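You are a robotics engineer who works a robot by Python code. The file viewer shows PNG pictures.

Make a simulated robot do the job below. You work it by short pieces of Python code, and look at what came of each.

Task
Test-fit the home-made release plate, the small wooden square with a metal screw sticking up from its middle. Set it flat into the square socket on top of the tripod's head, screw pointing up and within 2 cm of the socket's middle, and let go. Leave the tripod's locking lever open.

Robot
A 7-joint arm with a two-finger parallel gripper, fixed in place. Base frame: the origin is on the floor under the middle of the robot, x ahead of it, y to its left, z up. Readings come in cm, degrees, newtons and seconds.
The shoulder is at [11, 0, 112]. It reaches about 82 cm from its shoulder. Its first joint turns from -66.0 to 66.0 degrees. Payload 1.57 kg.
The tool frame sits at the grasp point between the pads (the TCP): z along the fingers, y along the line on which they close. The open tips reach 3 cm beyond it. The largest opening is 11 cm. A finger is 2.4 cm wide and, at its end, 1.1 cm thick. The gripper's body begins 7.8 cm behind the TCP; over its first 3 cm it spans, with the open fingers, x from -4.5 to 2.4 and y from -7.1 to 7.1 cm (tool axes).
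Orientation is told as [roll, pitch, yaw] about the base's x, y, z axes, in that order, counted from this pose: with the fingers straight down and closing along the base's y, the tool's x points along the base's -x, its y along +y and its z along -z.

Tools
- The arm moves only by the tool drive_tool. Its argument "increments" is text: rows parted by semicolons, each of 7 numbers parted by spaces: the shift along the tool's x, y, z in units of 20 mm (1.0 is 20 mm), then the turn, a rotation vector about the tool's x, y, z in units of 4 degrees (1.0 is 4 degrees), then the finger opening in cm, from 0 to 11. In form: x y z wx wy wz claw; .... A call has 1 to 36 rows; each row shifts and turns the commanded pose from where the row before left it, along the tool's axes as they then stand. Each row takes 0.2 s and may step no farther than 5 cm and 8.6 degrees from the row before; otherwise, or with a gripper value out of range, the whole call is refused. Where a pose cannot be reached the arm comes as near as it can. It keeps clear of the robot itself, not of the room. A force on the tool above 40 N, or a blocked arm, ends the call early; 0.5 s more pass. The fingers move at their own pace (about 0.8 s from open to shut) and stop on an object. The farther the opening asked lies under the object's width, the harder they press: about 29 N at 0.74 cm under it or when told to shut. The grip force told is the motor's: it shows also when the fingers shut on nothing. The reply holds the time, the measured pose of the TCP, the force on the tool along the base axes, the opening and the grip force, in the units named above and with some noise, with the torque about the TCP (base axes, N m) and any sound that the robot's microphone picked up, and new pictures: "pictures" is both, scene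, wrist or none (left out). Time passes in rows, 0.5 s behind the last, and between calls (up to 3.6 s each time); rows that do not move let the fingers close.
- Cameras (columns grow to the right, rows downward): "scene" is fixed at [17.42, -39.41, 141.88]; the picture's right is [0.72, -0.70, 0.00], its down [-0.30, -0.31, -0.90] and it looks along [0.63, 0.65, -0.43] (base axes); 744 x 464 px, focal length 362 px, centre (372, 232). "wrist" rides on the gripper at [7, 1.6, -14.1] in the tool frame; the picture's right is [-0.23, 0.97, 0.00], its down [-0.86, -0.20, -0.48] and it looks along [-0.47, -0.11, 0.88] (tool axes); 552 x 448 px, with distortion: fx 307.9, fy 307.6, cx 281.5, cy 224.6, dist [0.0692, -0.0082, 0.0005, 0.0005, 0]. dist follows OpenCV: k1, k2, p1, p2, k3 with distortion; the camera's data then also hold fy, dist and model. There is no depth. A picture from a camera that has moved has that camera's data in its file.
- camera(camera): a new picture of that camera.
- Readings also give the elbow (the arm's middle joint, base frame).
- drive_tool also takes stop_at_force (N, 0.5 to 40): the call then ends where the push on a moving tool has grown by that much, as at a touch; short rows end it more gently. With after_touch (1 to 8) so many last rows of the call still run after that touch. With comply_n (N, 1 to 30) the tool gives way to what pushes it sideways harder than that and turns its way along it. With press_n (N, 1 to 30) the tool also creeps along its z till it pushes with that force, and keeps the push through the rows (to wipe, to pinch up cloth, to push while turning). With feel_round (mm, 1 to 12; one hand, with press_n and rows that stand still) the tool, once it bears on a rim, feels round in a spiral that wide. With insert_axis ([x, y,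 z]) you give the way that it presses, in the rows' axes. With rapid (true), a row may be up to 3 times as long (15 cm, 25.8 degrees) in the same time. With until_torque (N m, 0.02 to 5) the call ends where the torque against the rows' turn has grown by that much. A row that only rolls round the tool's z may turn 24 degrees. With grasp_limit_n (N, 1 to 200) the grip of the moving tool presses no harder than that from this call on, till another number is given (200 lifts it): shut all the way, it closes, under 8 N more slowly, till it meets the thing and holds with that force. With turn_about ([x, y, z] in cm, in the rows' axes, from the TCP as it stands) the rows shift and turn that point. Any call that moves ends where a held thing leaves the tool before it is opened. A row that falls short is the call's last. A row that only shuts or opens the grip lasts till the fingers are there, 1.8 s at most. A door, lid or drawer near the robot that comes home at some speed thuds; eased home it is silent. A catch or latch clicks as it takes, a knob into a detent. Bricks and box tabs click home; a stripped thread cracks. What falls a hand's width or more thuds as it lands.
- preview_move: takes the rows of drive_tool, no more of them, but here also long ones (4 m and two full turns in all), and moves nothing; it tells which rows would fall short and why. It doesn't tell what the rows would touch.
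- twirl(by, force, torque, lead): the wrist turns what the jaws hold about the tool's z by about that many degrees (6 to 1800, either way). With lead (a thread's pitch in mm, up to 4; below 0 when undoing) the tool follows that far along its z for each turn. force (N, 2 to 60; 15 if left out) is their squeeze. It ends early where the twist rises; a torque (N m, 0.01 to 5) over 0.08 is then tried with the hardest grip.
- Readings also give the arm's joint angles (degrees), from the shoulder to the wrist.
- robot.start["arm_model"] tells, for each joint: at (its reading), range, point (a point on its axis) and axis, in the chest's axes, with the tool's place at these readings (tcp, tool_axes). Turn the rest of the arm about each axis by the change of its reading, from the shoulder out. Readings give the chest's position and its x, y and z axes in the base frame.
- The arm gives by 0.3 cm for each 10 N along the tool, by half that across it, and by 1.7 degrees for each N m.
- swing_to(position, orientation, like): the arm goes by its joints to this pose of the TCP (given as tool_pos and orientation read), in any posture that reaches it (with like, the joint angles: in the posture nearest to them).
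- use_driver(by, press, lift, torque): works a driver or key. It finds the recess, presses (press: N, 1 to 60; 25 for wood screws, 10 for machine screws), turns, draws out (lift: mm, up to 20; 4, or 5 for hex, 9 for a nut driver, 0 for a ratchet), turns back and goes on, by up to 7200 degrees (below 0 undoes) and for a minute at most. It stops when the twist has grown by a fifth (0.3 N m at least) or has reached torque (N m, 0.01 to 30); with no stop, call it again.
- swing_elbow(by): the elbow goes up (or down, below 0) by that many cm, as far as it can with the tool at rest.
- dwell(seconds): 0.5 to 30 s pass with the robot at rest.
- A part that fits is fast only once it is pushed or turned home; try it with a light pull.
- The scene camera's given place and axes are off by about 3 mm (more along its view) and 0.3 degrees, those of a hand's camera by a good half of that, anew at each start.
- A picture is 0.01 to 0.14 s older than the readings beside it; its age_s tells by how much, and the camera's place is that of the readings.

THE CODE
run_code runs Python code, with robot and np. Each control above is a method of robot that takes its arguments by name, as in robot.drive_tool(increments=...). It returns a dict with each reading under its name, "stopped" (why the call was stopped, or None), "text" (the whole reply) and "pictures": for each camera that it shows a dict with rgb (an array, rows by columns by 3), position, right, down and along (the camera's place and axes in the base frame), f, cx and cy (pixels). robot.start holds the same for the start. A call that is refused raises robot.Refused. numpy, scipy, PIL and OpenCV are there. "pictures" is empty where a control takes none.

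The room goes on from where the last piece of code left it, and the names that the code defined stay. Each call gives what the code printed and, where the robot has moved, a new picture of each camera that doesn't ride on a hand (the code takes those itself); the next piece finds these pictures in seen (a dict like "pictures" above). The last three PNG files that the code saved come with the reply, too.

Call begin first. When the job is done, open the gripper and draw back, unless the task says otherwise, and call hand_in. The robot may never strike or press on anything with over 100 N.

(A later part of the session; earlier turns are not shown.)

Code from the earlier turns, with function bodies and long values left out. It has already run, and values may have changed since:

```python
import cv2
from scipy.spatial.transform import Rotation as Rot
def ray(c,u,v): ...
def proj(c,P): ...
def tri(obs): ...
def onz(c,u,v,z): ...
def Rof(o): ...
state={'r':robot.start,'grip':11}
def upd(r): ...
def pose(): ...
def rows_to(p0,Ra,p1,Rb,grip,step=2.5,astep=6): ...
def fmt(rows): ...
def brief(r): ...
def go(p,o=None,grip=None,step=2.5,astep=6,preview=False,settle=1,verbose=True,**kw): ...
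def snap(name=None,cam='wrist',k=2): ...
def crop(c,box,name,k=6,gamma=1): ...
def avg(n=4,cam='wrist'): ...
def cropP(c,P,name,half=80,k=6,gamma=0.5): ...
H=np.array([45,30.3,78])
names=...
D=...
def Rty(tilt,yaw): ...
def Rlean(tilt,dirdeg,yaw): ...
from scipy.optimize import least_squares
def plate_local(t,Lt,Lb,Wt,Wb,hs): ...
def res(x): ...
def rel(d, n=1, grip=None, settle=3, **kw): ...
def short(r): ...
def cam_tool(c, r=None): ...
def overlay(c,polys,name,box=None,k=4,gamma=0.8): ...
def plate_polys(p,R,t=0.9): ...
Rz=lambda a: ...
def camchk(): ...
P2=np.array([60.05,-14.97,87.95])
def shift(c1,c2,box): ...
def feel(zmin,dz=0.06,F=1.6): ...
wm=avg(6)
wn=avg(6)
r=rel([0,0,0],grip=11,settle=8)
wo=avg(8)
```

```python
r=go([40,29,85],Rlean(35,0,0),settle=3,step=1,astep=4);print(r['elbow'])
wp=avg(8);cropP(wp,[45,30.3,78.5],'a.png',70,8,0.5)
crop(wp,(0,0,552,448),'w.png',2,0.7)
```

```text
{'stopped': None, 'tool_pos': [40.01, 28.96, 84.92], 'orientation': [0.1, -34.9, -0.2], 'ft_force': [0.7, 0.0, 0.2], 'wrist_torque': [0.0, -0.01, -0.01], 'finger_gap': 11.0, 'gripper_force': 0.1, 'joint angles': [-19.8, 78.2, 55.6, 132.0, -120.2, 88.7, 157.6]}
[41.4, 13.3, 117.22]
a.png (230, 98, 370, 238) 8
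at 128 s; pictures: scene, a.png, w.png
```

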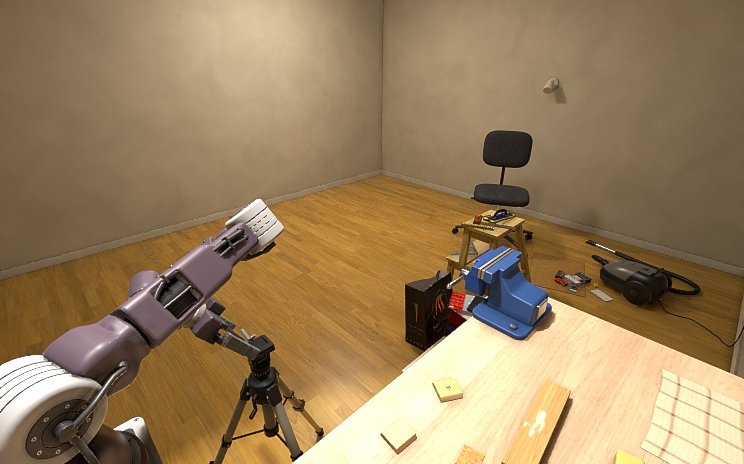

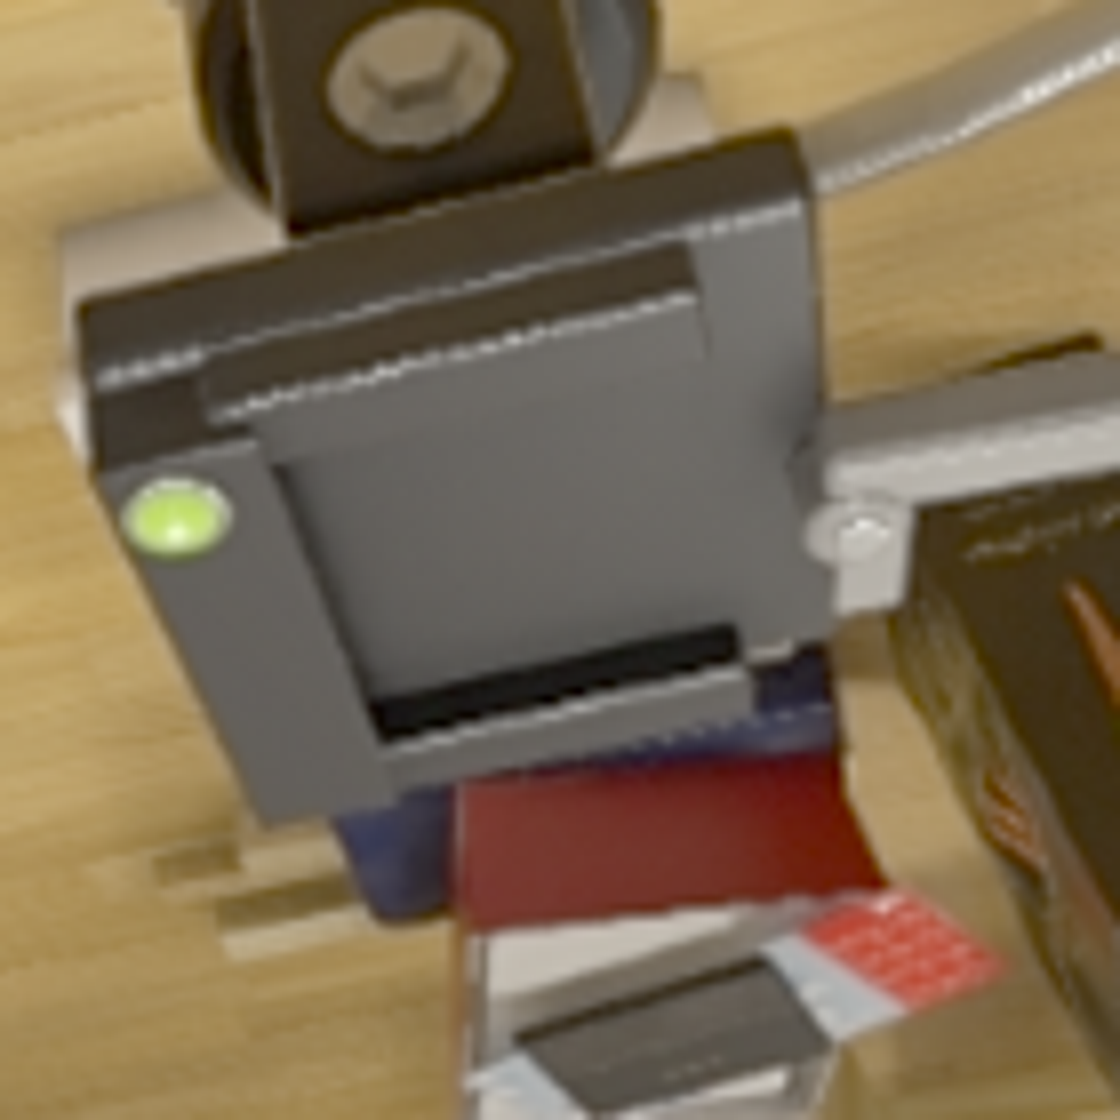

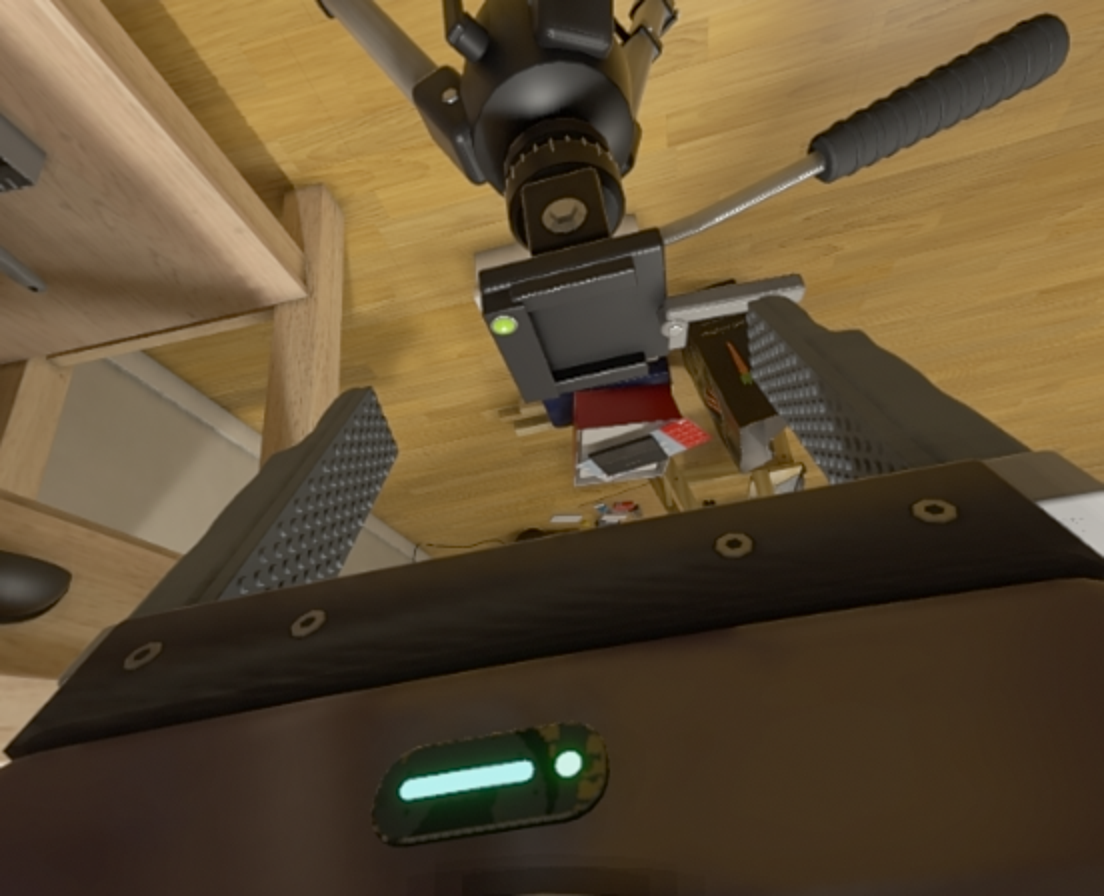

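```python
hn=['wi','wo','hr','ye','yl','hl','yo','wl','xp','yp','hp','xb','yb','hb']
h0=dict(wi=2.3,wo=3.1,hr=0.6,ye=2.1,yl=-1.7,hl=0.9,yo=-3.1,wl=2.9,xp=0,yp=3.2,hp=1.2,xb=-2.4,yb=-2.6,hb=1.0)
def head_local(h):
    g=lambda *a:np.array(a,float)
    return dict(bubble=g(h['xb'],h['yb'],h['hb']),pivot=g(h['xp'],h['yp'],h['hp']),
     nrail_in_end=g(-h['wi'],h['ye'],h['hr']),frail_in_end=g(h['wi'],h['ye'],h['hr']),frail_out_end=g(h['wo'],h['ye'],h['hr']),nrail_out_end=g(-h['wo'],h['ye'],h['hr']),
     nrail_out_end_b=g(-h['wo'],h['ye'],0),frail_in_end_b=g(h['wi'],h['ye'],0),nrail_out_start=g(-h['wo'],-h['ye'],h['hr']),nrail_out_start_b=g(-h['wo'],-h['ye'],0),
     front_out_far=g(h['wl'],h['yo'],h['hl']),front_out_near=g(-h['wl'],h['yo'],h['hl']),lip_near=g(-h['wl'],h['yl'],h['hl']),lip_far=g(h['wl'],h['yl'],h['hl']))
V=[]
for c,b,k,p in D:
    d={n:p[i] for i,n in enumerate(names) if n in ('bubble','pivot','nrail_in_end','frail_in_end','frail_out_end','front_out_far','front_out_near')}
    V.append((c,b,k,d))
V[3][3].update(lip_near=(268,670),lip_far=(704,646))
V[2][3].update(lip_near=(265,325),lip_far=(372,718),nrail_out_end=(565,236))
V.append((wo,(213,101),8,dict(bubble=(367,962),pivot=(474,274),nrail_in_end=(226,458),frail_in_end=(782,325),frail_out_end=(886,304),nrail_out_end=(143,478),front_out_far=(957,887),front_out_near=(328,1022),lip_near=(283,880),lip_far=(938,750))))
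V.append((wp,(230,98),8,dict(bubble=(177,520),pivot=(865,535),nrail_out_end=(697,292),nrail_in_end=(706,358),nrail_out_end_b=(690,238),nrail_out_start=(210,418),nrail_out_start_b=(200,372),frail_in_end=(745,665),frail_in_end_b=(735,623),frail_out_end=(753,712),lip_near=(255,437),lip_far=(402,797),front_out_near=(92,478),front_out_far=(260,828))))
def pert(c,x):
    d=dict(c);R=Rot.from_rotvec(np.radians(x[3:])).as_matrix();d['position']=c['position']+x[:3]
    for k in ('right','down','along'): d[k]=R@c[k]
    return d
def resh(x):
    h=dict(zip(hn,x[6:20]));M=head_local(h);R=Rot.from_euler('xyz',x[3:6],degrees=True).as_matrix();out=[]
    for j,(c,b,k,p) in enumerate(V):
        e=x[20+6*j:26+6*j];cc=pert(c,e)
        ns=list(p);q=proj(cc,np.array([x[:3]+R@M[n] for n in ns]))
        out+=list(((q-(np.array(b)+np.array([p[n] for n in ns])/k))/0.5).ravel())
        out+=list(e[:3]/0.15)+list(e[3:]/0.3)
    out+=[(x[2]-78.3)/0.15]
    return out
f=least_squares(resh,[44.9,29.9,78.3,0,0,0]+[h0[n] for n in hn]+[0]*(6*len(V)),loss='soft_l1')
HF=f.x.copy();hf=dict(zip(hn,HF[6:20]))
print(HF[:6].round(2),{k:round(float(v),2) for k,v in hf.items()},np.std(f.fun));print(HF[20:].reshape(-1,6).round(2))
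def head_polys(p,R,h=None,rh=0.52,hh=None):
    h=h or hf;hh=hh or h['hp']-0.15
    f=lambda L:np.array([p+R@np.array(q,float) for q in L])
    out=[]
    for s in(-1,1): out.append((f([(s*h['wi'],h['ye'],h['hr']),(s*h['wo'],h['ye'],h['hr']),(s*h['wo'],-h['ye'],h['hr']),(s*h['wi'],-h['ye'],h['hr'])]),(0,255,0)))
    out.append((f([(-h['wl'],h['yl'],h['hl']),(h['wl'],h['yl'],h['hl']),(h['wl'],h['yo'],h['hl']),(-h['wl'],h['yo'],h['hl'])]),(255,255,0)))
    out.append((f([(h['xp']+rh*np.cos(a),h['yp']+rh*np.sin(a),hh) for a in np.linspace(0,6.28,24)]),(255,0,255)))
    return out
RH=Rot.from_euler('xyz',HF[3:6],degrees=True).as_matrix()
overlay(pert(wo,HF[44:50]),head_polys(HF[:3],RH),'a.png',(213,101,353,241),8,0.5)
overlay(pert(wp,HF[50:56]),head_polys(HF[:3],RH),'b.png',(230,98,370,238),8,0.5)
go([42,29,92],[0,0,0],preview=True)
```

```text
[ 4.487e+01  2.989e+01  7.823e+01 -1.640e+00  2.400e-01 -6.000e-02] {'wi': 2.34, 'wo': 3.15, 'hr': 0.53, 'ye': 2.07, 'yl': -1.73, 'hl': 0.68, 'yo': -3.15, 'wl': 2.96, 'xp': -0.01, 'yp': 3.16, 'hp': 1.02, 'xb': -2.4, 'yb': -2.61, 'hb': 0.85} 0.5726726811494461
[[-0.05 -0.    0.11 -0.02  0.1   0.09]
 [ 0.05  0.02  0.02 -0.02 -0.06  0.01]
 [ 0.03  0.03  0.02  0.04 -0.16  0.09]
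 [-0.   -0.06 -0.08  0.08  0.   -0.09]
 [-0.05 -0.07 -0.07 -0.06  0.02 -0.04]
 [ 0.02  0.08  0.07  0.04 -0.01  0.05]]
every row is in reach
at 128 s; pictures: scene, a.png, b.png
```

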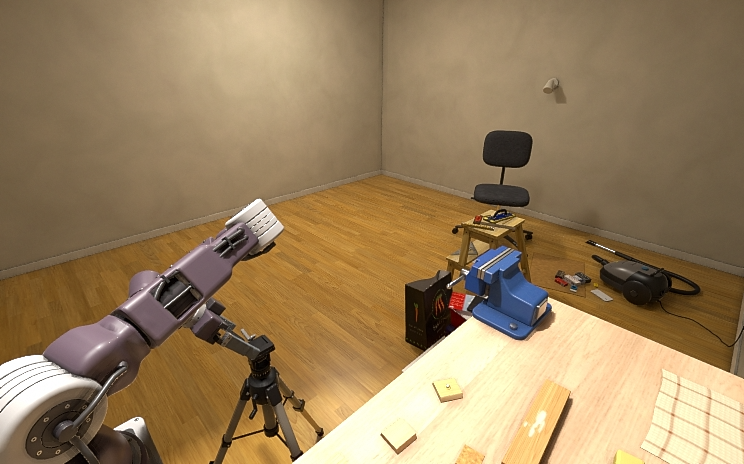

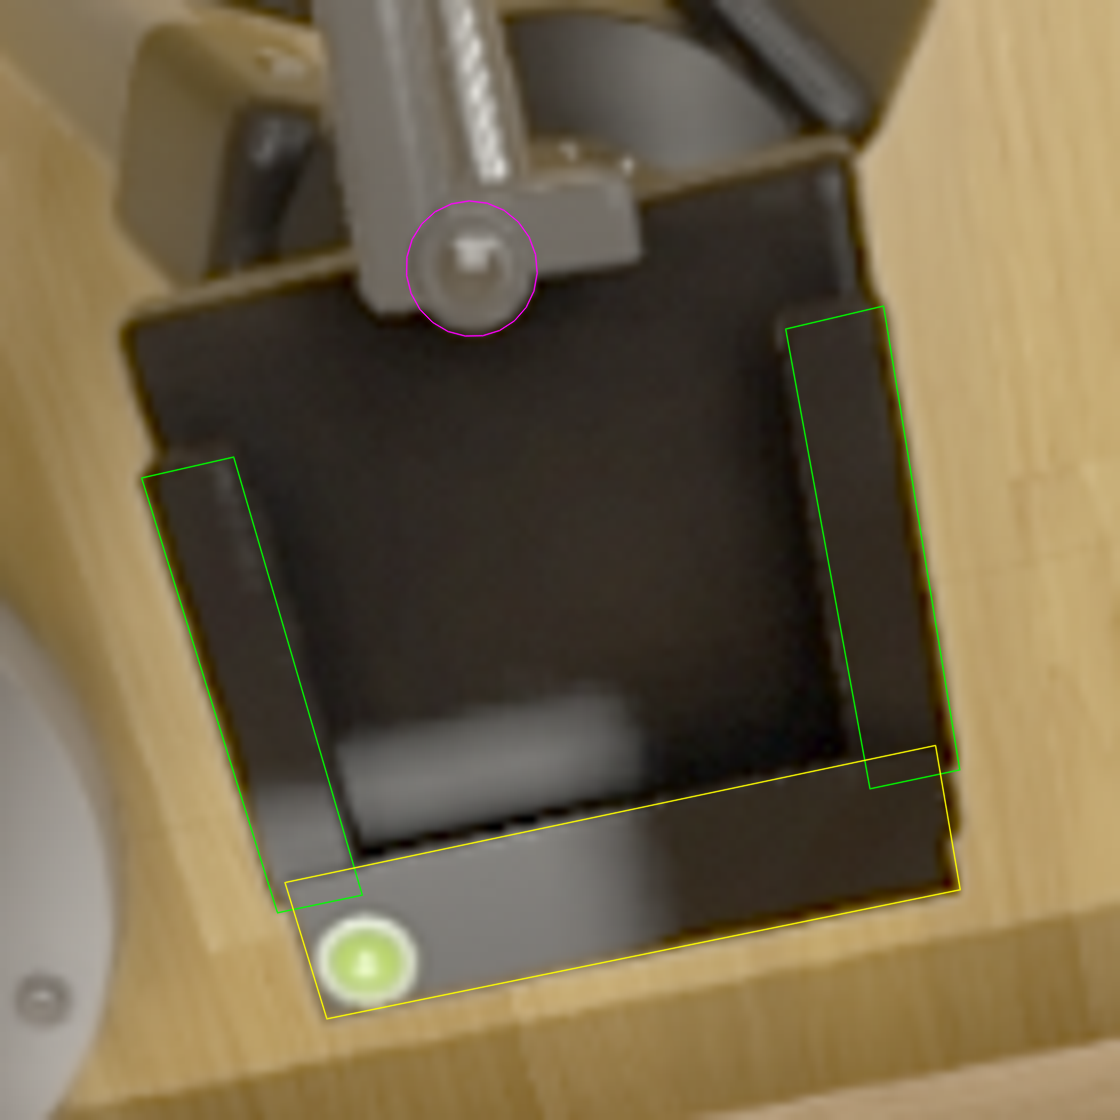

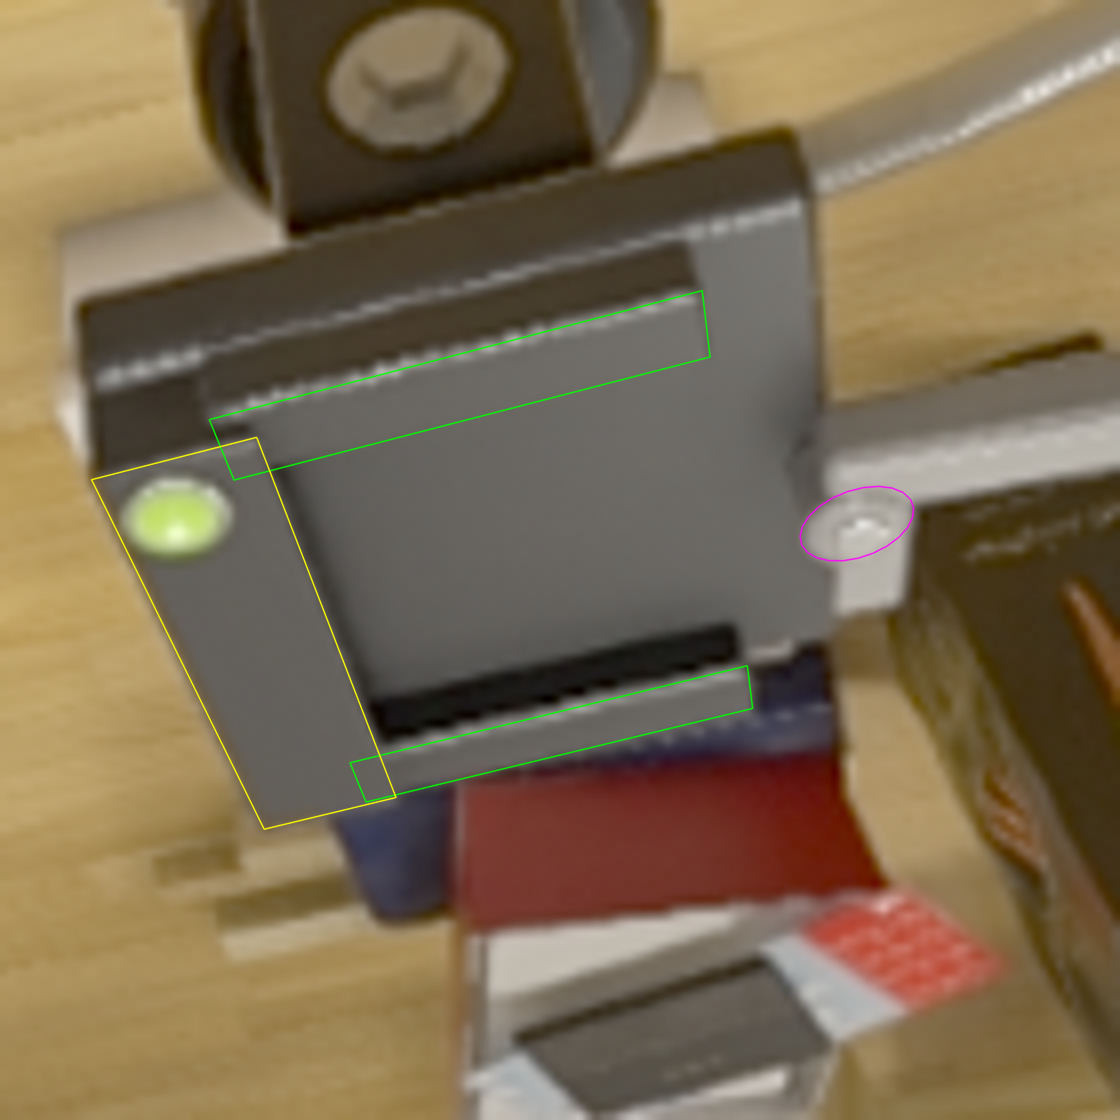

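```python
r=rel([0,0,6],n=4);short(r)
r=go([42,28,97],[0,0,0],step=1,astep=3);print(r['elbow'])
go([52,5,103],[0,0,-60],preview=True)
```

```text
[39.96, 28.88, 91.05] [0.0, -34.8, -0.2] F [1.0, 0.4, 0.1] T [-0.01, -0.01, -0.01] gap 11.0 0.0 []
{'stopped': None, 'tool_pos': [41.93, 28.38, 96.99], 'orientation': [0.0, -0.3, 0.0], 'ft_force': [-0.3, -0.1, -0.3], 'wrist_torque': [0.02, 0.01, -0.01], 'finger_gap': 11.0, 'gripper_force': 0.1, 'joint angles': [-1.2, 66.9, 84.3, 109.1, -69.9, 77.7, 107.0]}
[41.7, 3.09, 124.78]
every row is in reach
at 132 s; pictures: scene
```

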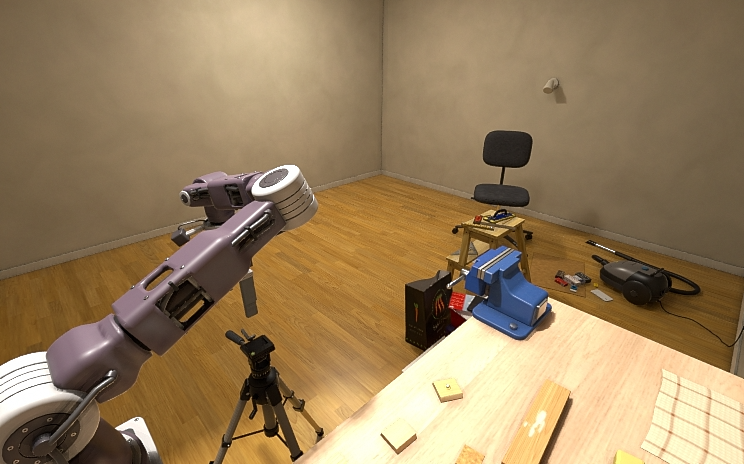

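```python
r=upd(robot.swing_elbow(by=15));brief(r);print(r['elbow'])
go([52,5,103],[0,0,-60],preview=True)
r=go([52,5,103],[0,0,-60]);print(r['elbow'])
go([60,-15,97],[0,0,-123],preview=True)
r=go([60,-15,97],[0,0,-123],grip=5.5);print(r['elbow'])
go([60,-15,93],[0,0,-123],settle=3,step=1)
wq=avg();overlay(wq,plate_polys(P2,Rz(-33)),'a.png',(170,90,400,290),5)
```

```text
{'stopped': None, 'tool_pos': [41.93, 28.36, 96.99], 'orientation': [0.0, -0.2, 0.4], 'ft_force': [0.6, -0.6, -0.1], 'wrist_torque': [0.0, -0.01, 0.01], 'finger_gap': 11.0, 'gripper_force': 0.0, 'joint angles': [-27.0, 39.9, 32.2, 104.1, -29.5, 44.5, 74.3]}
[30.86, 11.96, 136.25]
every row is in reach
{'stopped': None, 'tool_pos': [51.95, 4.71, 102.94], 'orientation': [-0.4, -0.1, -60.4], 'ft_force': [0.0, -0.6, -0.5], 'wrist_torque': [-0.01, -0.02, -0.01], 'finger_gap': 11.0, 'gripper_force': 0.0, 'joint angles': [-1.5, 31.4, 17.3, 97.9, -11.4, 52.6, 83.8]}
[30.92, 1.01, 139.33]
every row is in reach
{'stopped': None, 'tool_pos': [59.98, -15.03, 96.96], 'orientation': [-0.1, 0.3, -123.0], 'ft_force': [0.2, -0.5, 0.5], 'wrist_torque': [-0.02, 0.0, -0.02], 'finger_gap': 5.78, 'gripper_force': 0.1, 'joint angles': [13.5, 52.7, 3.3, 66.8, -2.6, 60.5, 112.7]}
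[38.54, -6.24, 130.47]
{'stopped': None, 'tool_pos': [60.03, -14.74, 92.96], 'orientation': [-0.1, 0.3, -123.0], 'ft_force': [0.4, 1.0, -0.4], 'wrist_torque': [-0.02, -0.04, -0.01], 'finger_gap': 5.48, 'gripper_force': 0.2, 'joint angles': [12.8, 56.3, 2.5, 68.7, -2.1, 55.0, 112.6]}
at 141 s; pictures: scene, a.png
```

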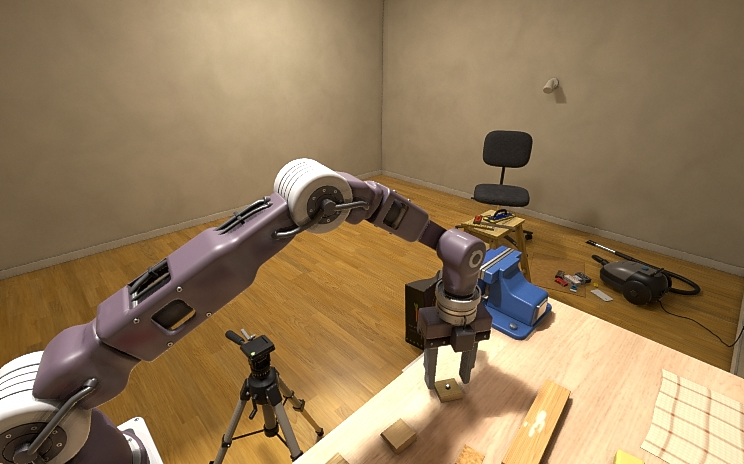

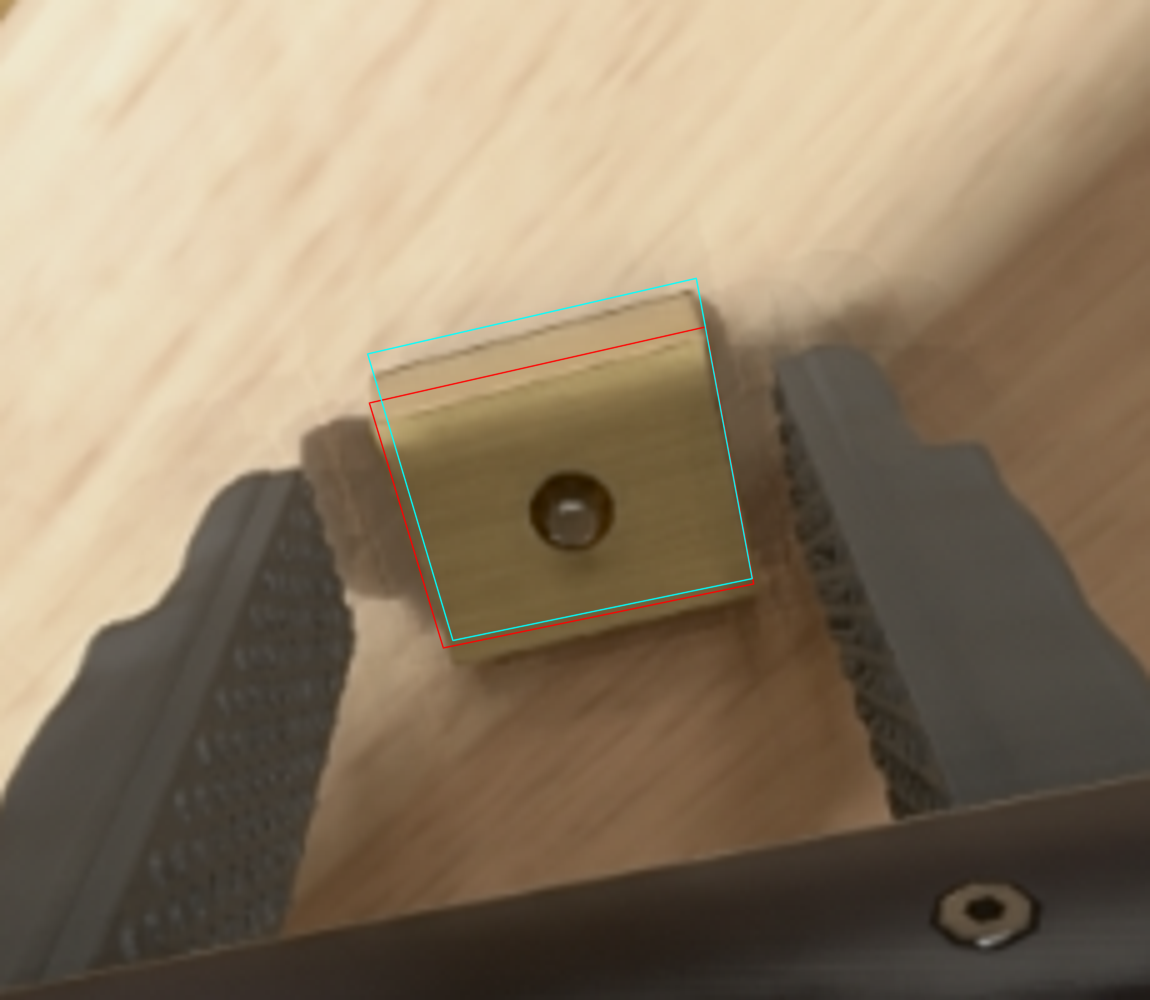

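```python
go([59.95,-15.12,91.6],[0,0,-122.3],settle=3,step=0.3)
r=rel([0,0,-0.9],n=12,settle=0,stop_at_force=3);short(r)
zt=r['tool_pos'][2]
r=rel([0,0,0.25]);short(r)
if r['tool_pos'][2]<zt+0.17:
    r=rel([0,0,zt+0.25-r['tool_pos'][2]]);short(r)
r=rel([0,0,0],grip=0,settle=10,grasp_limit_n=15);short(r)
rg=r
wr=avg(6);crop(wr,(220,130,340,250),'a.png',9,0.8)
r=rel([0,0,0.5],n=4);short(r)
ws=avg(6);print(shift(wr,ws,(268,182,296,208)))
r=upd(robot.dwell(seconds=8));short(r)
ws=avg(6);print(shift(wr,ws,(268,182,296,208)))
```

```text
{'stopped': None, 'tool_pos': [60.02, -15.12, 91.73], 'orientation': [0.0, 0.1, -122.4], 'ft_force': [1.2, -0.2, 0.2], 'wrist_torque': [0.03, 0.06, 0.01], 'finger_gap': 5.48, 'gripper_force': 0.0, 'joint angles': [13.1, 57.5, 2.2, 69.4, -2.2, 53.1, 111.9]}
[60.06, -15.04, 91.1] [-0.1, -0.3, -122.4] F [0.5, 0.1, 0.9] T [0.02, 0.0, -0.03] gap 5.48 0.0 ["stopped in row 12: the force on the tool changed by as much as was asked; the commanded pose now lies on the row's line, as far along as the tool got"]
[60.12, -15.04, 91.3] [-0.1, -0.3, -122.4] F [1.4, -0.1, -0.2] T [0.01, 0.03, -0.01] gap 5.48 0.0 []
[60.12, -15.04, 91.3] [-0.1, -0.3, -122.4] F [-0.3, -0.2, -0.3] T [0.03, -0.02, 0.0] gap 4.15 14.2 []
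[60.08, -15.27, 91.89] [-0.1, -0.3, -122.4] F [0.4, 0.2, -0.5] T [-0.02, -0.01, 0.0] gap 4.15 14.1 []
(0.998, array([-0.01,  0.01], dtype=float32))
[60.08, -15.27, 91.88] [-0.1, -0.3, -122.4] F [0.7, -0.8, 0.9] T [0.0, -0.04, 0.01] gap 4.15 13.1 []
(0.999, array([0.  , 0.03], dtype=float32))
at 159 s; pictures: scene, a.png
```

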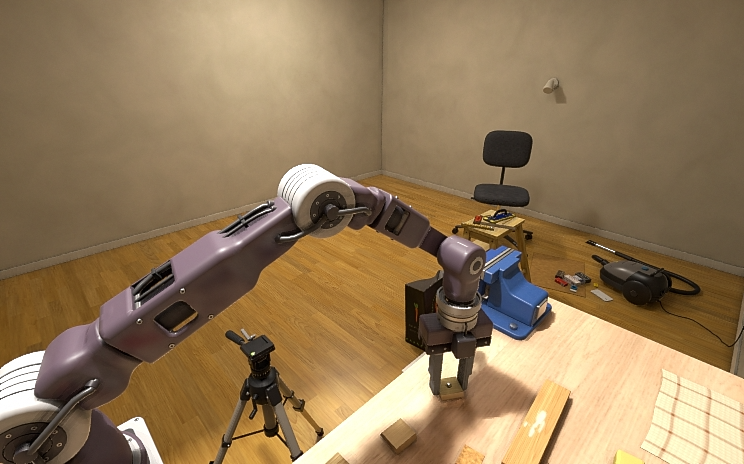

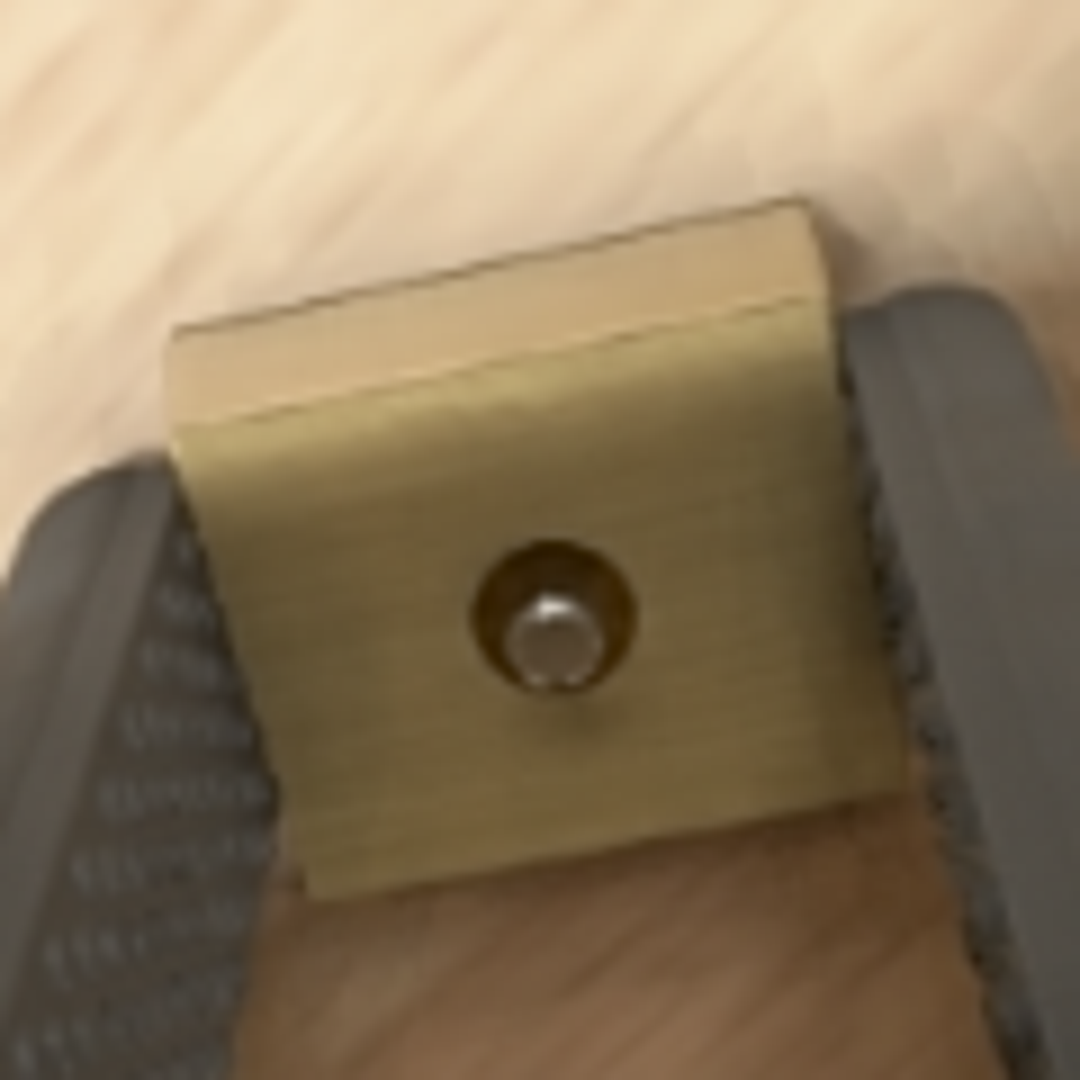

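```python
def held(r=None):
    r=r or state['r']
    c=avg(3);s=shift(wr,c,(268,182,296,208));print('  held?',r['finger_gap'],r['gripper_force'],s)
    assert not r['stopped'] and r['finger_gap']>4.0 and np.abs(s[1]).max()<1.5
    return c
r=upd(robot.dwell(seconds=0.5));held()
r=go([60,-15.2,91.95],[0,0,-90],step=1,astep=4);held()
for d in ([0,2.5,0],[0,-2.5,0],[-2.5,0,0],[2.5,0,0],[0,0,0.8],[0,0,-0.8]):
    r=rel(d,n=1,settle=2);held()
```

```text
held? 4.15 13.9 (0.998, array([0.  , 0.02], dtype=float32))
{'stopped': None, 'tool_pos': [59.97, -15.13, 91.73], 'orientation': [0.2, -0.2, -89.9], 'ft_force': [0.0, 0.1, 0.2], 'wrist_torque': [0.01, -0.03, -0.05], 'finger_gap': 4.15, 'gripper_force': 13.6, 'joint angles': [16.4, 56.7, 9.0, 71.4, -9.6, 52.4, 84.3]}
  held? 4.15 13.6 (0.667, array([ 0.42, -0.12], dtype=float32))
  held? 4.15 13.6 (0.548, array([ 0.51, -0.05], dtype=float32))
  held? 4.15 13.8 (0.651, array([ 0.37, -0.13], dtype=float32))
  held? 4.15 14.2 (0.639, array([ 0.58, -0.13], dtype=float32))
  held? 4.15 13.3 (0.638, array([ 0.45, -0.18], dtype=float32))
  held? 4.15 13.7 (0.684, array([ 0.33, -0.09], dtype=float32))
  held? 4.15 13.3 (0.612, array([ 0.43, -0.12], dtype=float32))
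at 166 s; pictures: scene
```

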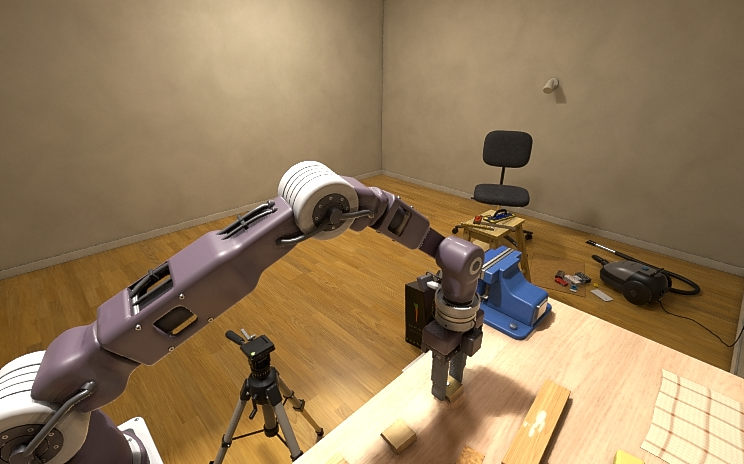

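```python
r=go([60,-15.1,93.5],[0,0,-106],step=0.45,astep=4);held()
r=go([60,-15.1,92.2],[0,0,-90],step=0.45,astep=4);held()
for d in ([0,0,1.5],[0,0,-1.5],[0,0,1.5],[0,0,-1.5]):
    r=rel(d,n=1,settle=1);held()
wt=avg(6);crop(wt,(220,130,340,250),'a.png',9,0.8)
print(shift(wr,wt,(232,150,330,235)))
```

```text
{'stopped': None, 'tool_pos': [59.91, -15.01, 93.47], 'orientation': [0.2, 0.3, -105.7], 'ft_force': [0.3, -0.2, -0.5], 'wrist_torque': [-0.01, 0.02, -0.01], 'finger_gap': 4.15, 'gripper_force': 13.9, 'joint angles': [15.1, 55.3, 6.6, 69.9, -6.4, 55.0, 98.1]}
  held? 4.15 13.9 (0.57, array([0.93, 1.23], dtype=float32))
{'stopped': None, 'tool_pos': [60.22, -15.15, 92.23], 'orientation': [-0.1, -0.2, -90.2], 'ft_force': [-1.3, 0.7, 0.2], 'wrist_torque': [0.03, 0.01, 0.0], 'finger_gap': 4.15, 'gripper_force': 13.4, 'joint angles': [16.6, 57.0, 9.7, 69.8, -10.4, 54.2, 85.1]}
  held? 4.15 13.4 (0.665, array([ 0.4 , -0.13], dtype=float32))
  held? 4.15 13.7 (0.646, array([ 0.35, -0.18], dtype=float32))
  held? 4.15 13.9 (0.624, array([ 0.63, -0.22], dtype=float32))
  held? 4.15 13.3 (0.644, array([ 0.41, -0.22], dtype=float32))
  held? 4.15 14.1 (0.661, array([ 0.4 , -0.16], dtype=float32))
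(0.791, array([0.37, 0.6 ], dtype=float32))
at 171 s; pictures: scene, a.png
```

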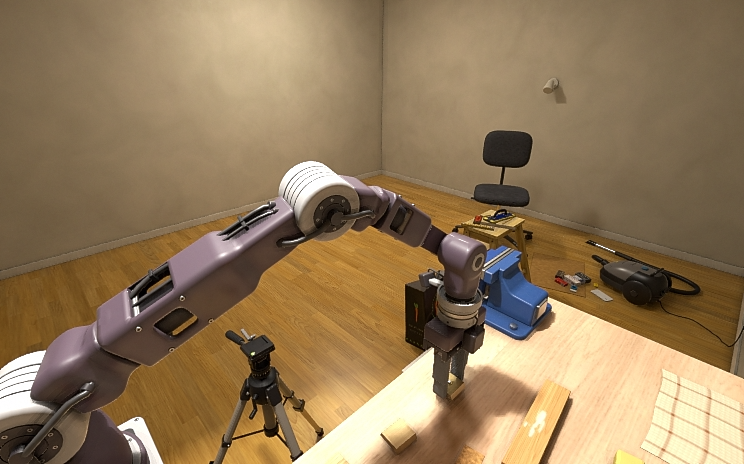

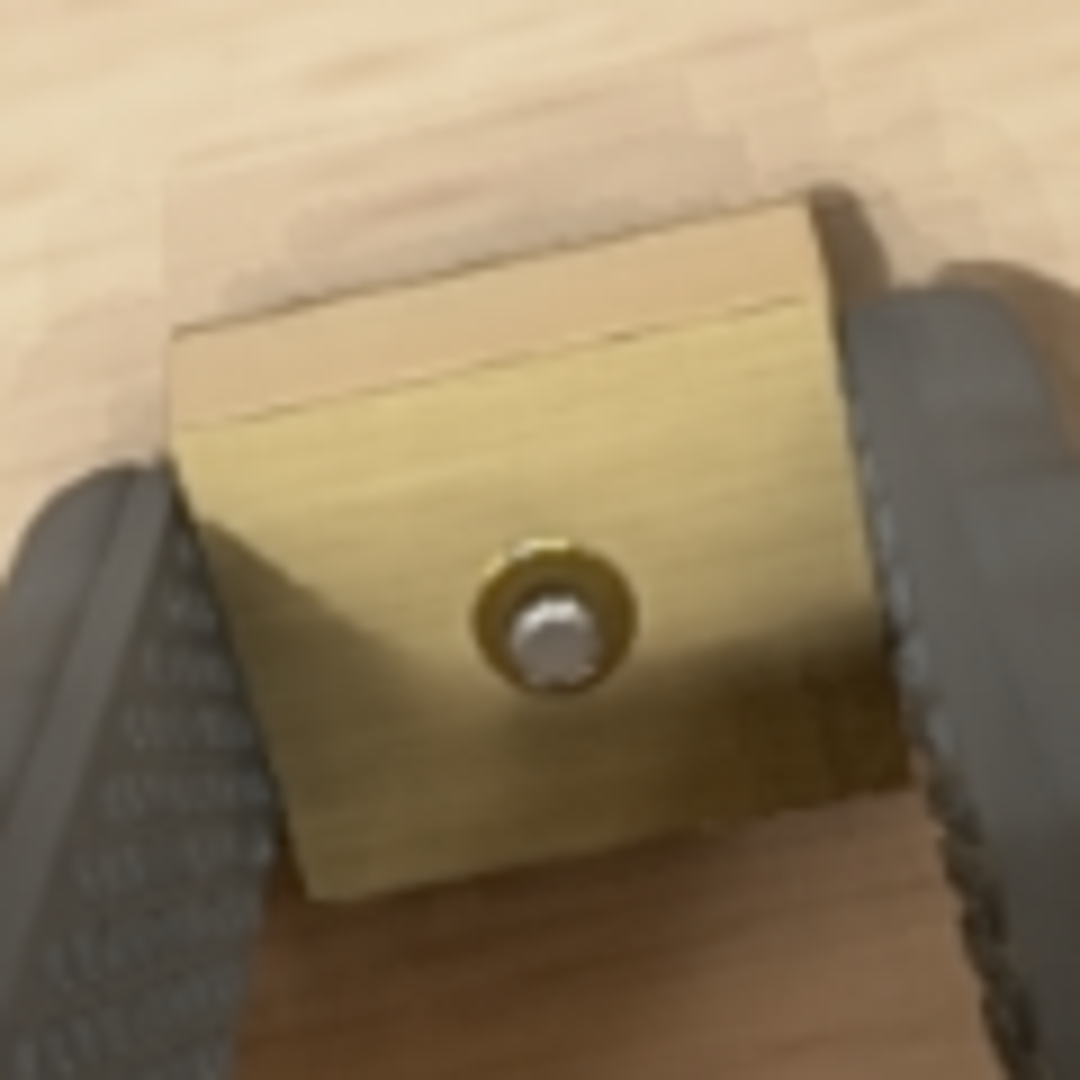

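```python
p0,Ra=pose();p1=np.array([44.87,30.36,85.5]);Rb=Rof([0,0,-90])
N=33;ts=np.linspace(0,1,N+1);ss=ts*ts*(3-2*ts)
def path(s):
    p=p0+(p1-p0)*s
    u=np.clip((s-0.45)/0.55,0,1);v=np.clip(s/0.15,0,1)
    p[2]=p0[2]+0.8*v*v*(3-2*v)+(p1[2]-p0[2]-0.8)*u*u*(3-2*u);return p
rows=[list(Ra.T@(path(ss[i+1])-path(ss[i]))/2)+[0,0,0,0] for i in range(N)]+[[0]*7]*3
pv=robot.preview_move(increments=fmt(rows));print(pv['text'])
assert 'every row is in reach' in pv['text']
r=upd(robot.drive_tool(increments=fmt(rows)));brief(r)
wu=avg(8);overlay(wu,head_polys(HF[:3],RH),'a.png',(205,95,355,245),7,0.55)
```

```text
every row is in reach
{'stopped': None, 'tool_pos': [44.82, 30.22, 85.66], 'orientation': [-0.1, -0.2, -90.2], 'ft_force': [0.8, -0.5, 0.0], 'wrist_torque': [-0.01, -0.01, 0.0], 'finger_gap': 4.15, 'gripper_force': 13.4, 'joint angles': [-47.4, 56.6, 0.5, 90.3, -0.7, 33.5, 138.6]}
at 179 s; pictures: scene, a.png
```

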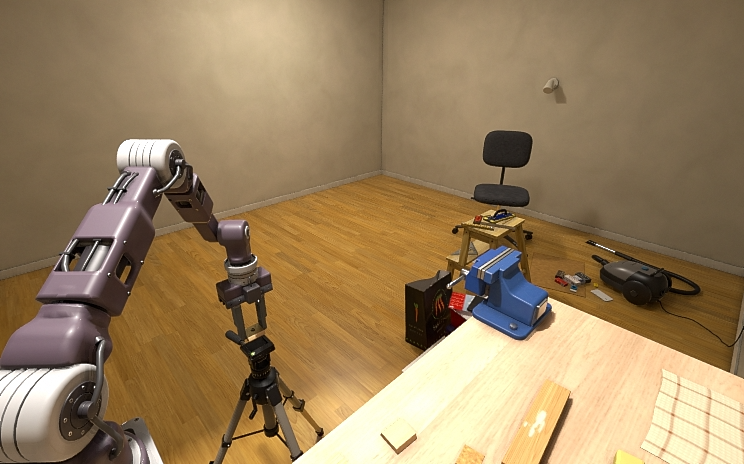

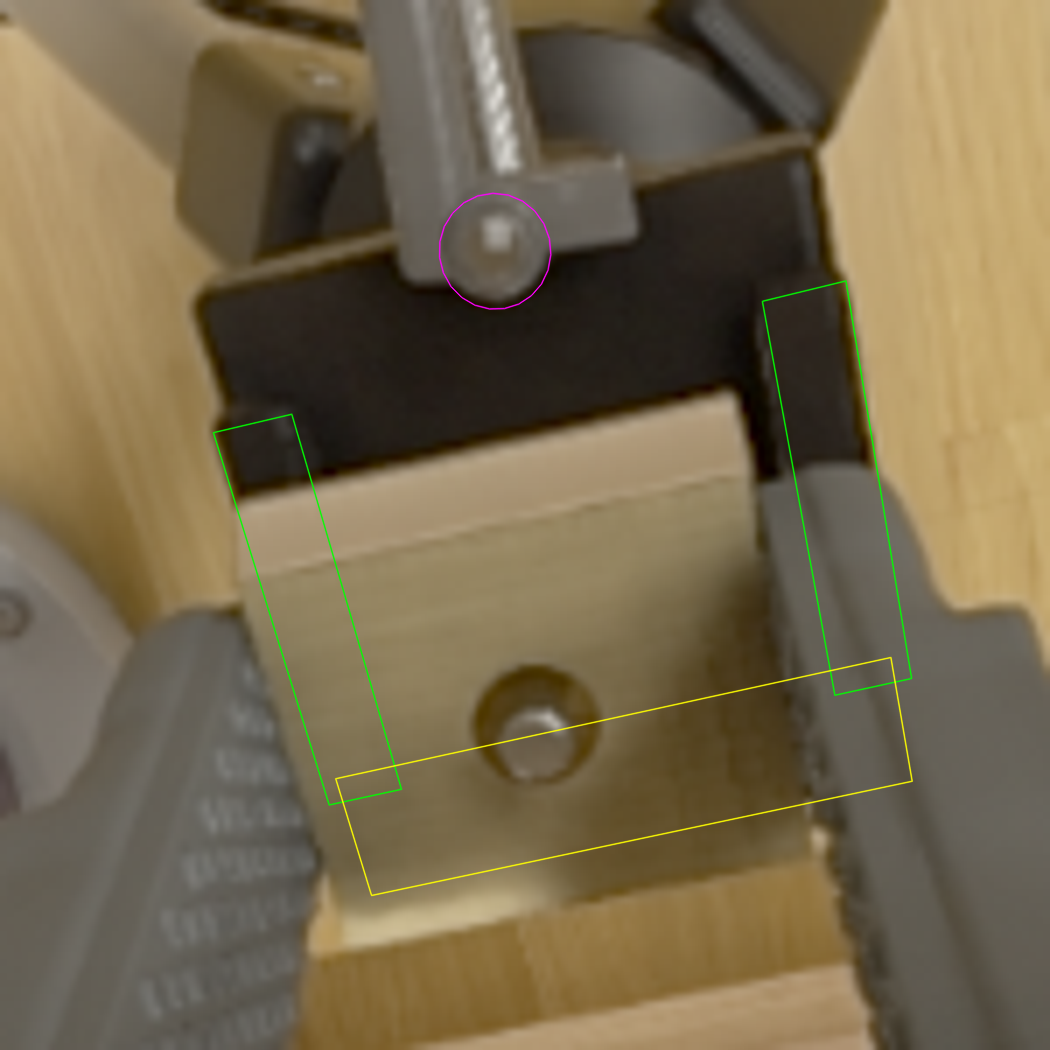

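```python
print(shift(wr,wu,(268,182,296,208)))
obsP=dict(b=(172,335),c=(808,200),B=(172,432),C=(830,293),A=(310,903),D=(912,785))
obsP={n:np.array([220,130])+np.array(v)/9 for n,v in obsP.items()}
Mloc=plate_local(0.9,4.2,4.2,3.48,4.2,0.4)
def camR(c): 
    u,s,vt=np.linalg.svd(np.stack([c['right'],c['down'],c['along']],1));return u@vt
def resp(x):
    R=Rot.from_euler('xyz',x[3:],degrees=True).as_matrix();ns=list(obsP)
    q=proj(wu,np.array([x[:3]+R@Mloc[n] for n in ns]))
    return list(((q-np.array([obsP[n] for n in ns]))/0.3).ravel())+[x[3]/1,x[4]/1]
f=least_squares(resp,[44.8,30.2,82.4,0,0,0]);print(f.x.round(2),(f.fun*0.3).round(2))
Rp=Rot.from_euler('xyz',f.x[3:],degrees=True).as_matrix()
PC=(camR(wu).T@(f.x[:3]-wu['position']),camR(wu).T@Rp)
def plate_world(c): return c['position']+camR(c)@PC[0],camR(c)@PC[1]
r=rel([0.05,0.1,-2.7],n=9);short(r);assert r['finger_gap']>4
wv=avg(8)
pw,Rw=plate_world(wv);print(pw.round(2),Rot.from_matrix(Rw).as_euler('xyz',degrees=True).round(1))
overlay(wv,head_polys(HF[:3],RH)+plate_polys(pw,Rw),'a.png',(205,105,355,255),7,0.55)
```

```text
(0.756, array([0.3, 0.1], dtype=float32))
[44.55 30.05 82.11 -0.46  0.83 -1.39] [ 0.02 -0.11 -0.11 -0.16  0.    0.05 -0.05  0.17  0.05 -0.1   0.11  0.14
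 -0.14  0.25]
[44.79, 30.33, 83.04] [-0.1, -0.2, -90.2] F [0.0, -1.1, -0.5] T [-0.03, 0.0, 0.01] gap 4.15 13.9 []
[44.72 30.26 79.52] [-0.4  0.8 -1.3]
at 181 s; pictures: scene, a.png
```

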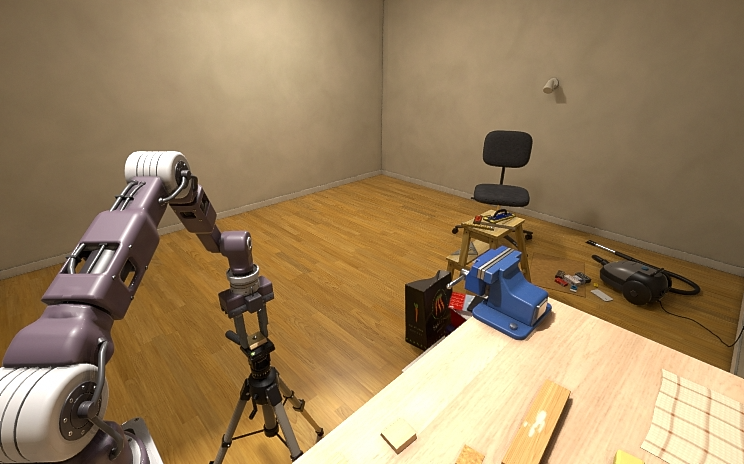

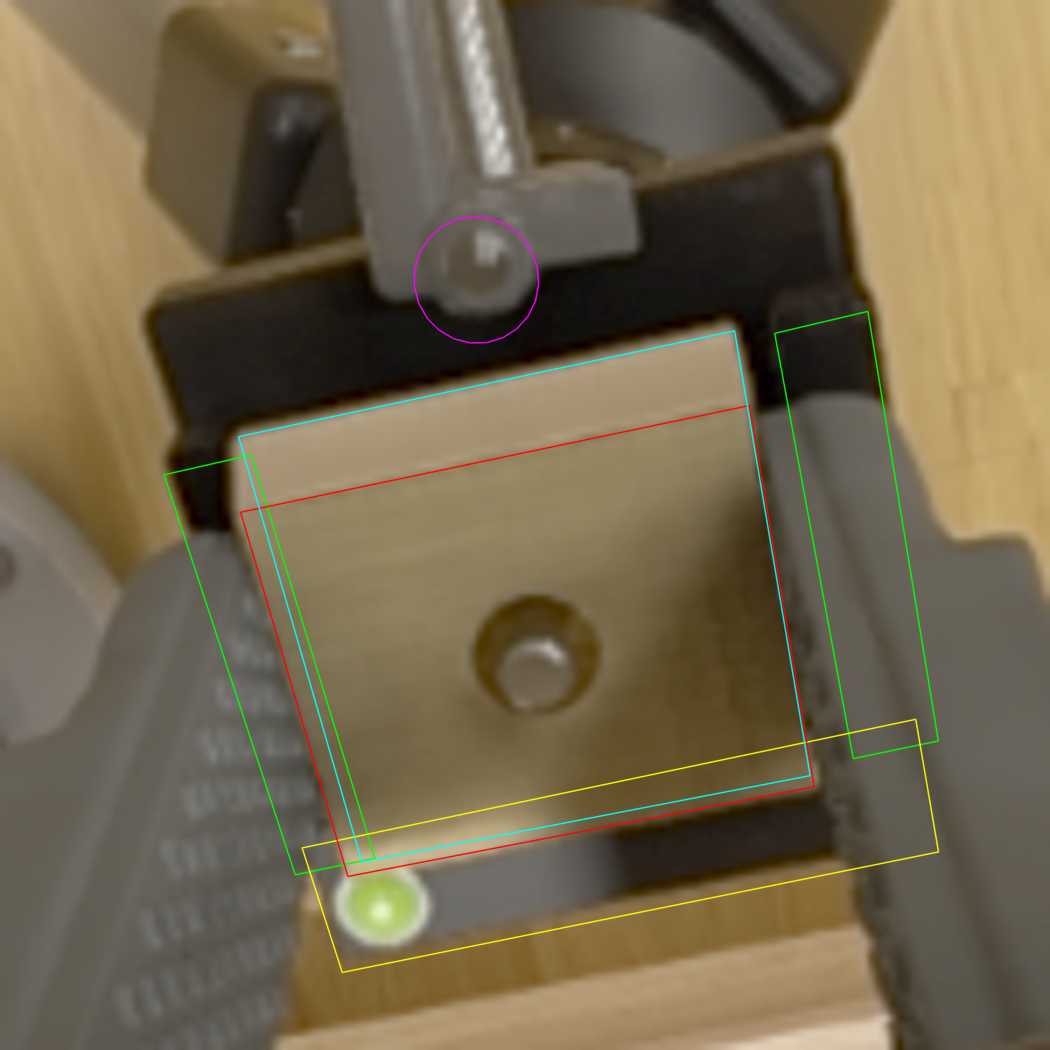

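```python
def rect(c,z,x0,x1,y0,y1,s=0.02):
    X,Y=np.meshgrid(np.arange(x0,x1,s),np.arange(y1,y0,-s))
    P=HF[:3]+np.stack([X.ravel(),Y.ravel(),np.full(X.size,z)],1)@RH.T
    q=(proj(c,P)-0.5).astype(np.float32)
    return cv2.remap(c['rgb'].astype(np.float32),q[:,0].reshape(X.shape),q[:,1].reshape(X.shape),cv2.INTER_CUBIC)
woc=pert(wo,HF[44:50])
def match(c,z,box,m=0.6):
    t=np.sqrt(np.clip(rect(woc,z,*box),0,255));a=np.sqrt(np.clip(rect(c,z,box[0]-m,box[1]+m,box[2]-m,box[3]+m),0,255))
    cc=cv2.matchTemplate(a,t,cv2.TM_CCOEFF_NORMED);_,mx,_,loc=cv2.minMaxLoc(cc)
    return np.array([loc[0]*0.02-m,m-loc[1]*0.02]),round(mx,2)
def relpose(c):
    dh,q1=match(c,0.85,(-1.1,1.5,2.62,3.5));db,q2=match(c,0.85,(-2.85,-1.95,-3.05,-2.45))
    pw,Rw=plate_world(c);L=RH.T@(pw-HF[:3])
    print('hub',dh.round(2),q1,'bub',db.round(2),q2,'plate rel (hub)',(L[:2]-dh).round(2),'(bub)',(L[:2]-db).round(2),'z',L[2].round(2),'rot',Rot.from_matrix(Rw).as_euler('xyz',degrees=True).round(1))
    return dh,L
def look(name='a.png'):
    c=avg(8);dh,L=relpose(c);pw,Rw=plate_world(c)
    overlay(c,head_polys(HF[:3]+[dh[0],dh[1],0],RH,rh=0.48)+plate_polys(pw,Rw),name,(205,105,355,255),7,0.55)
    return c
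relpose(wv)
r=upd(robot.drive_tool(increments=fmt([list(pose()[1].T@np.array([0.12,0.22,0])/2)+[0,0,-1.3/4,0]]+[[0]*7]*3)));short(r)
wx=look()
```

```text
hub [0.06 0.16] 0.97 bub [0.08 0.16] 0.96 plate rel (hub) [-0.22  0.17] (bub) [-0.24  0.17] z 1.3 rot [-0.4  0.8 -1.3]
[45.02, 30.7, 82.97] [-0.2, -0.2, -88.9] F [-0.4, -0.9, 0.6] T [-0.01, -0.03, -0.01] gap 4.15 14.1 []
hub [0.1  0.04] 0.95 bub [0.1  0.04] 0.95 plate rel (hub) [-0.16  0.43] (bub) [-0.16  0.43] z 1.33 rot [-0.4  0.8 -0.1]
at 182 s; pictures: scene, a.png
```

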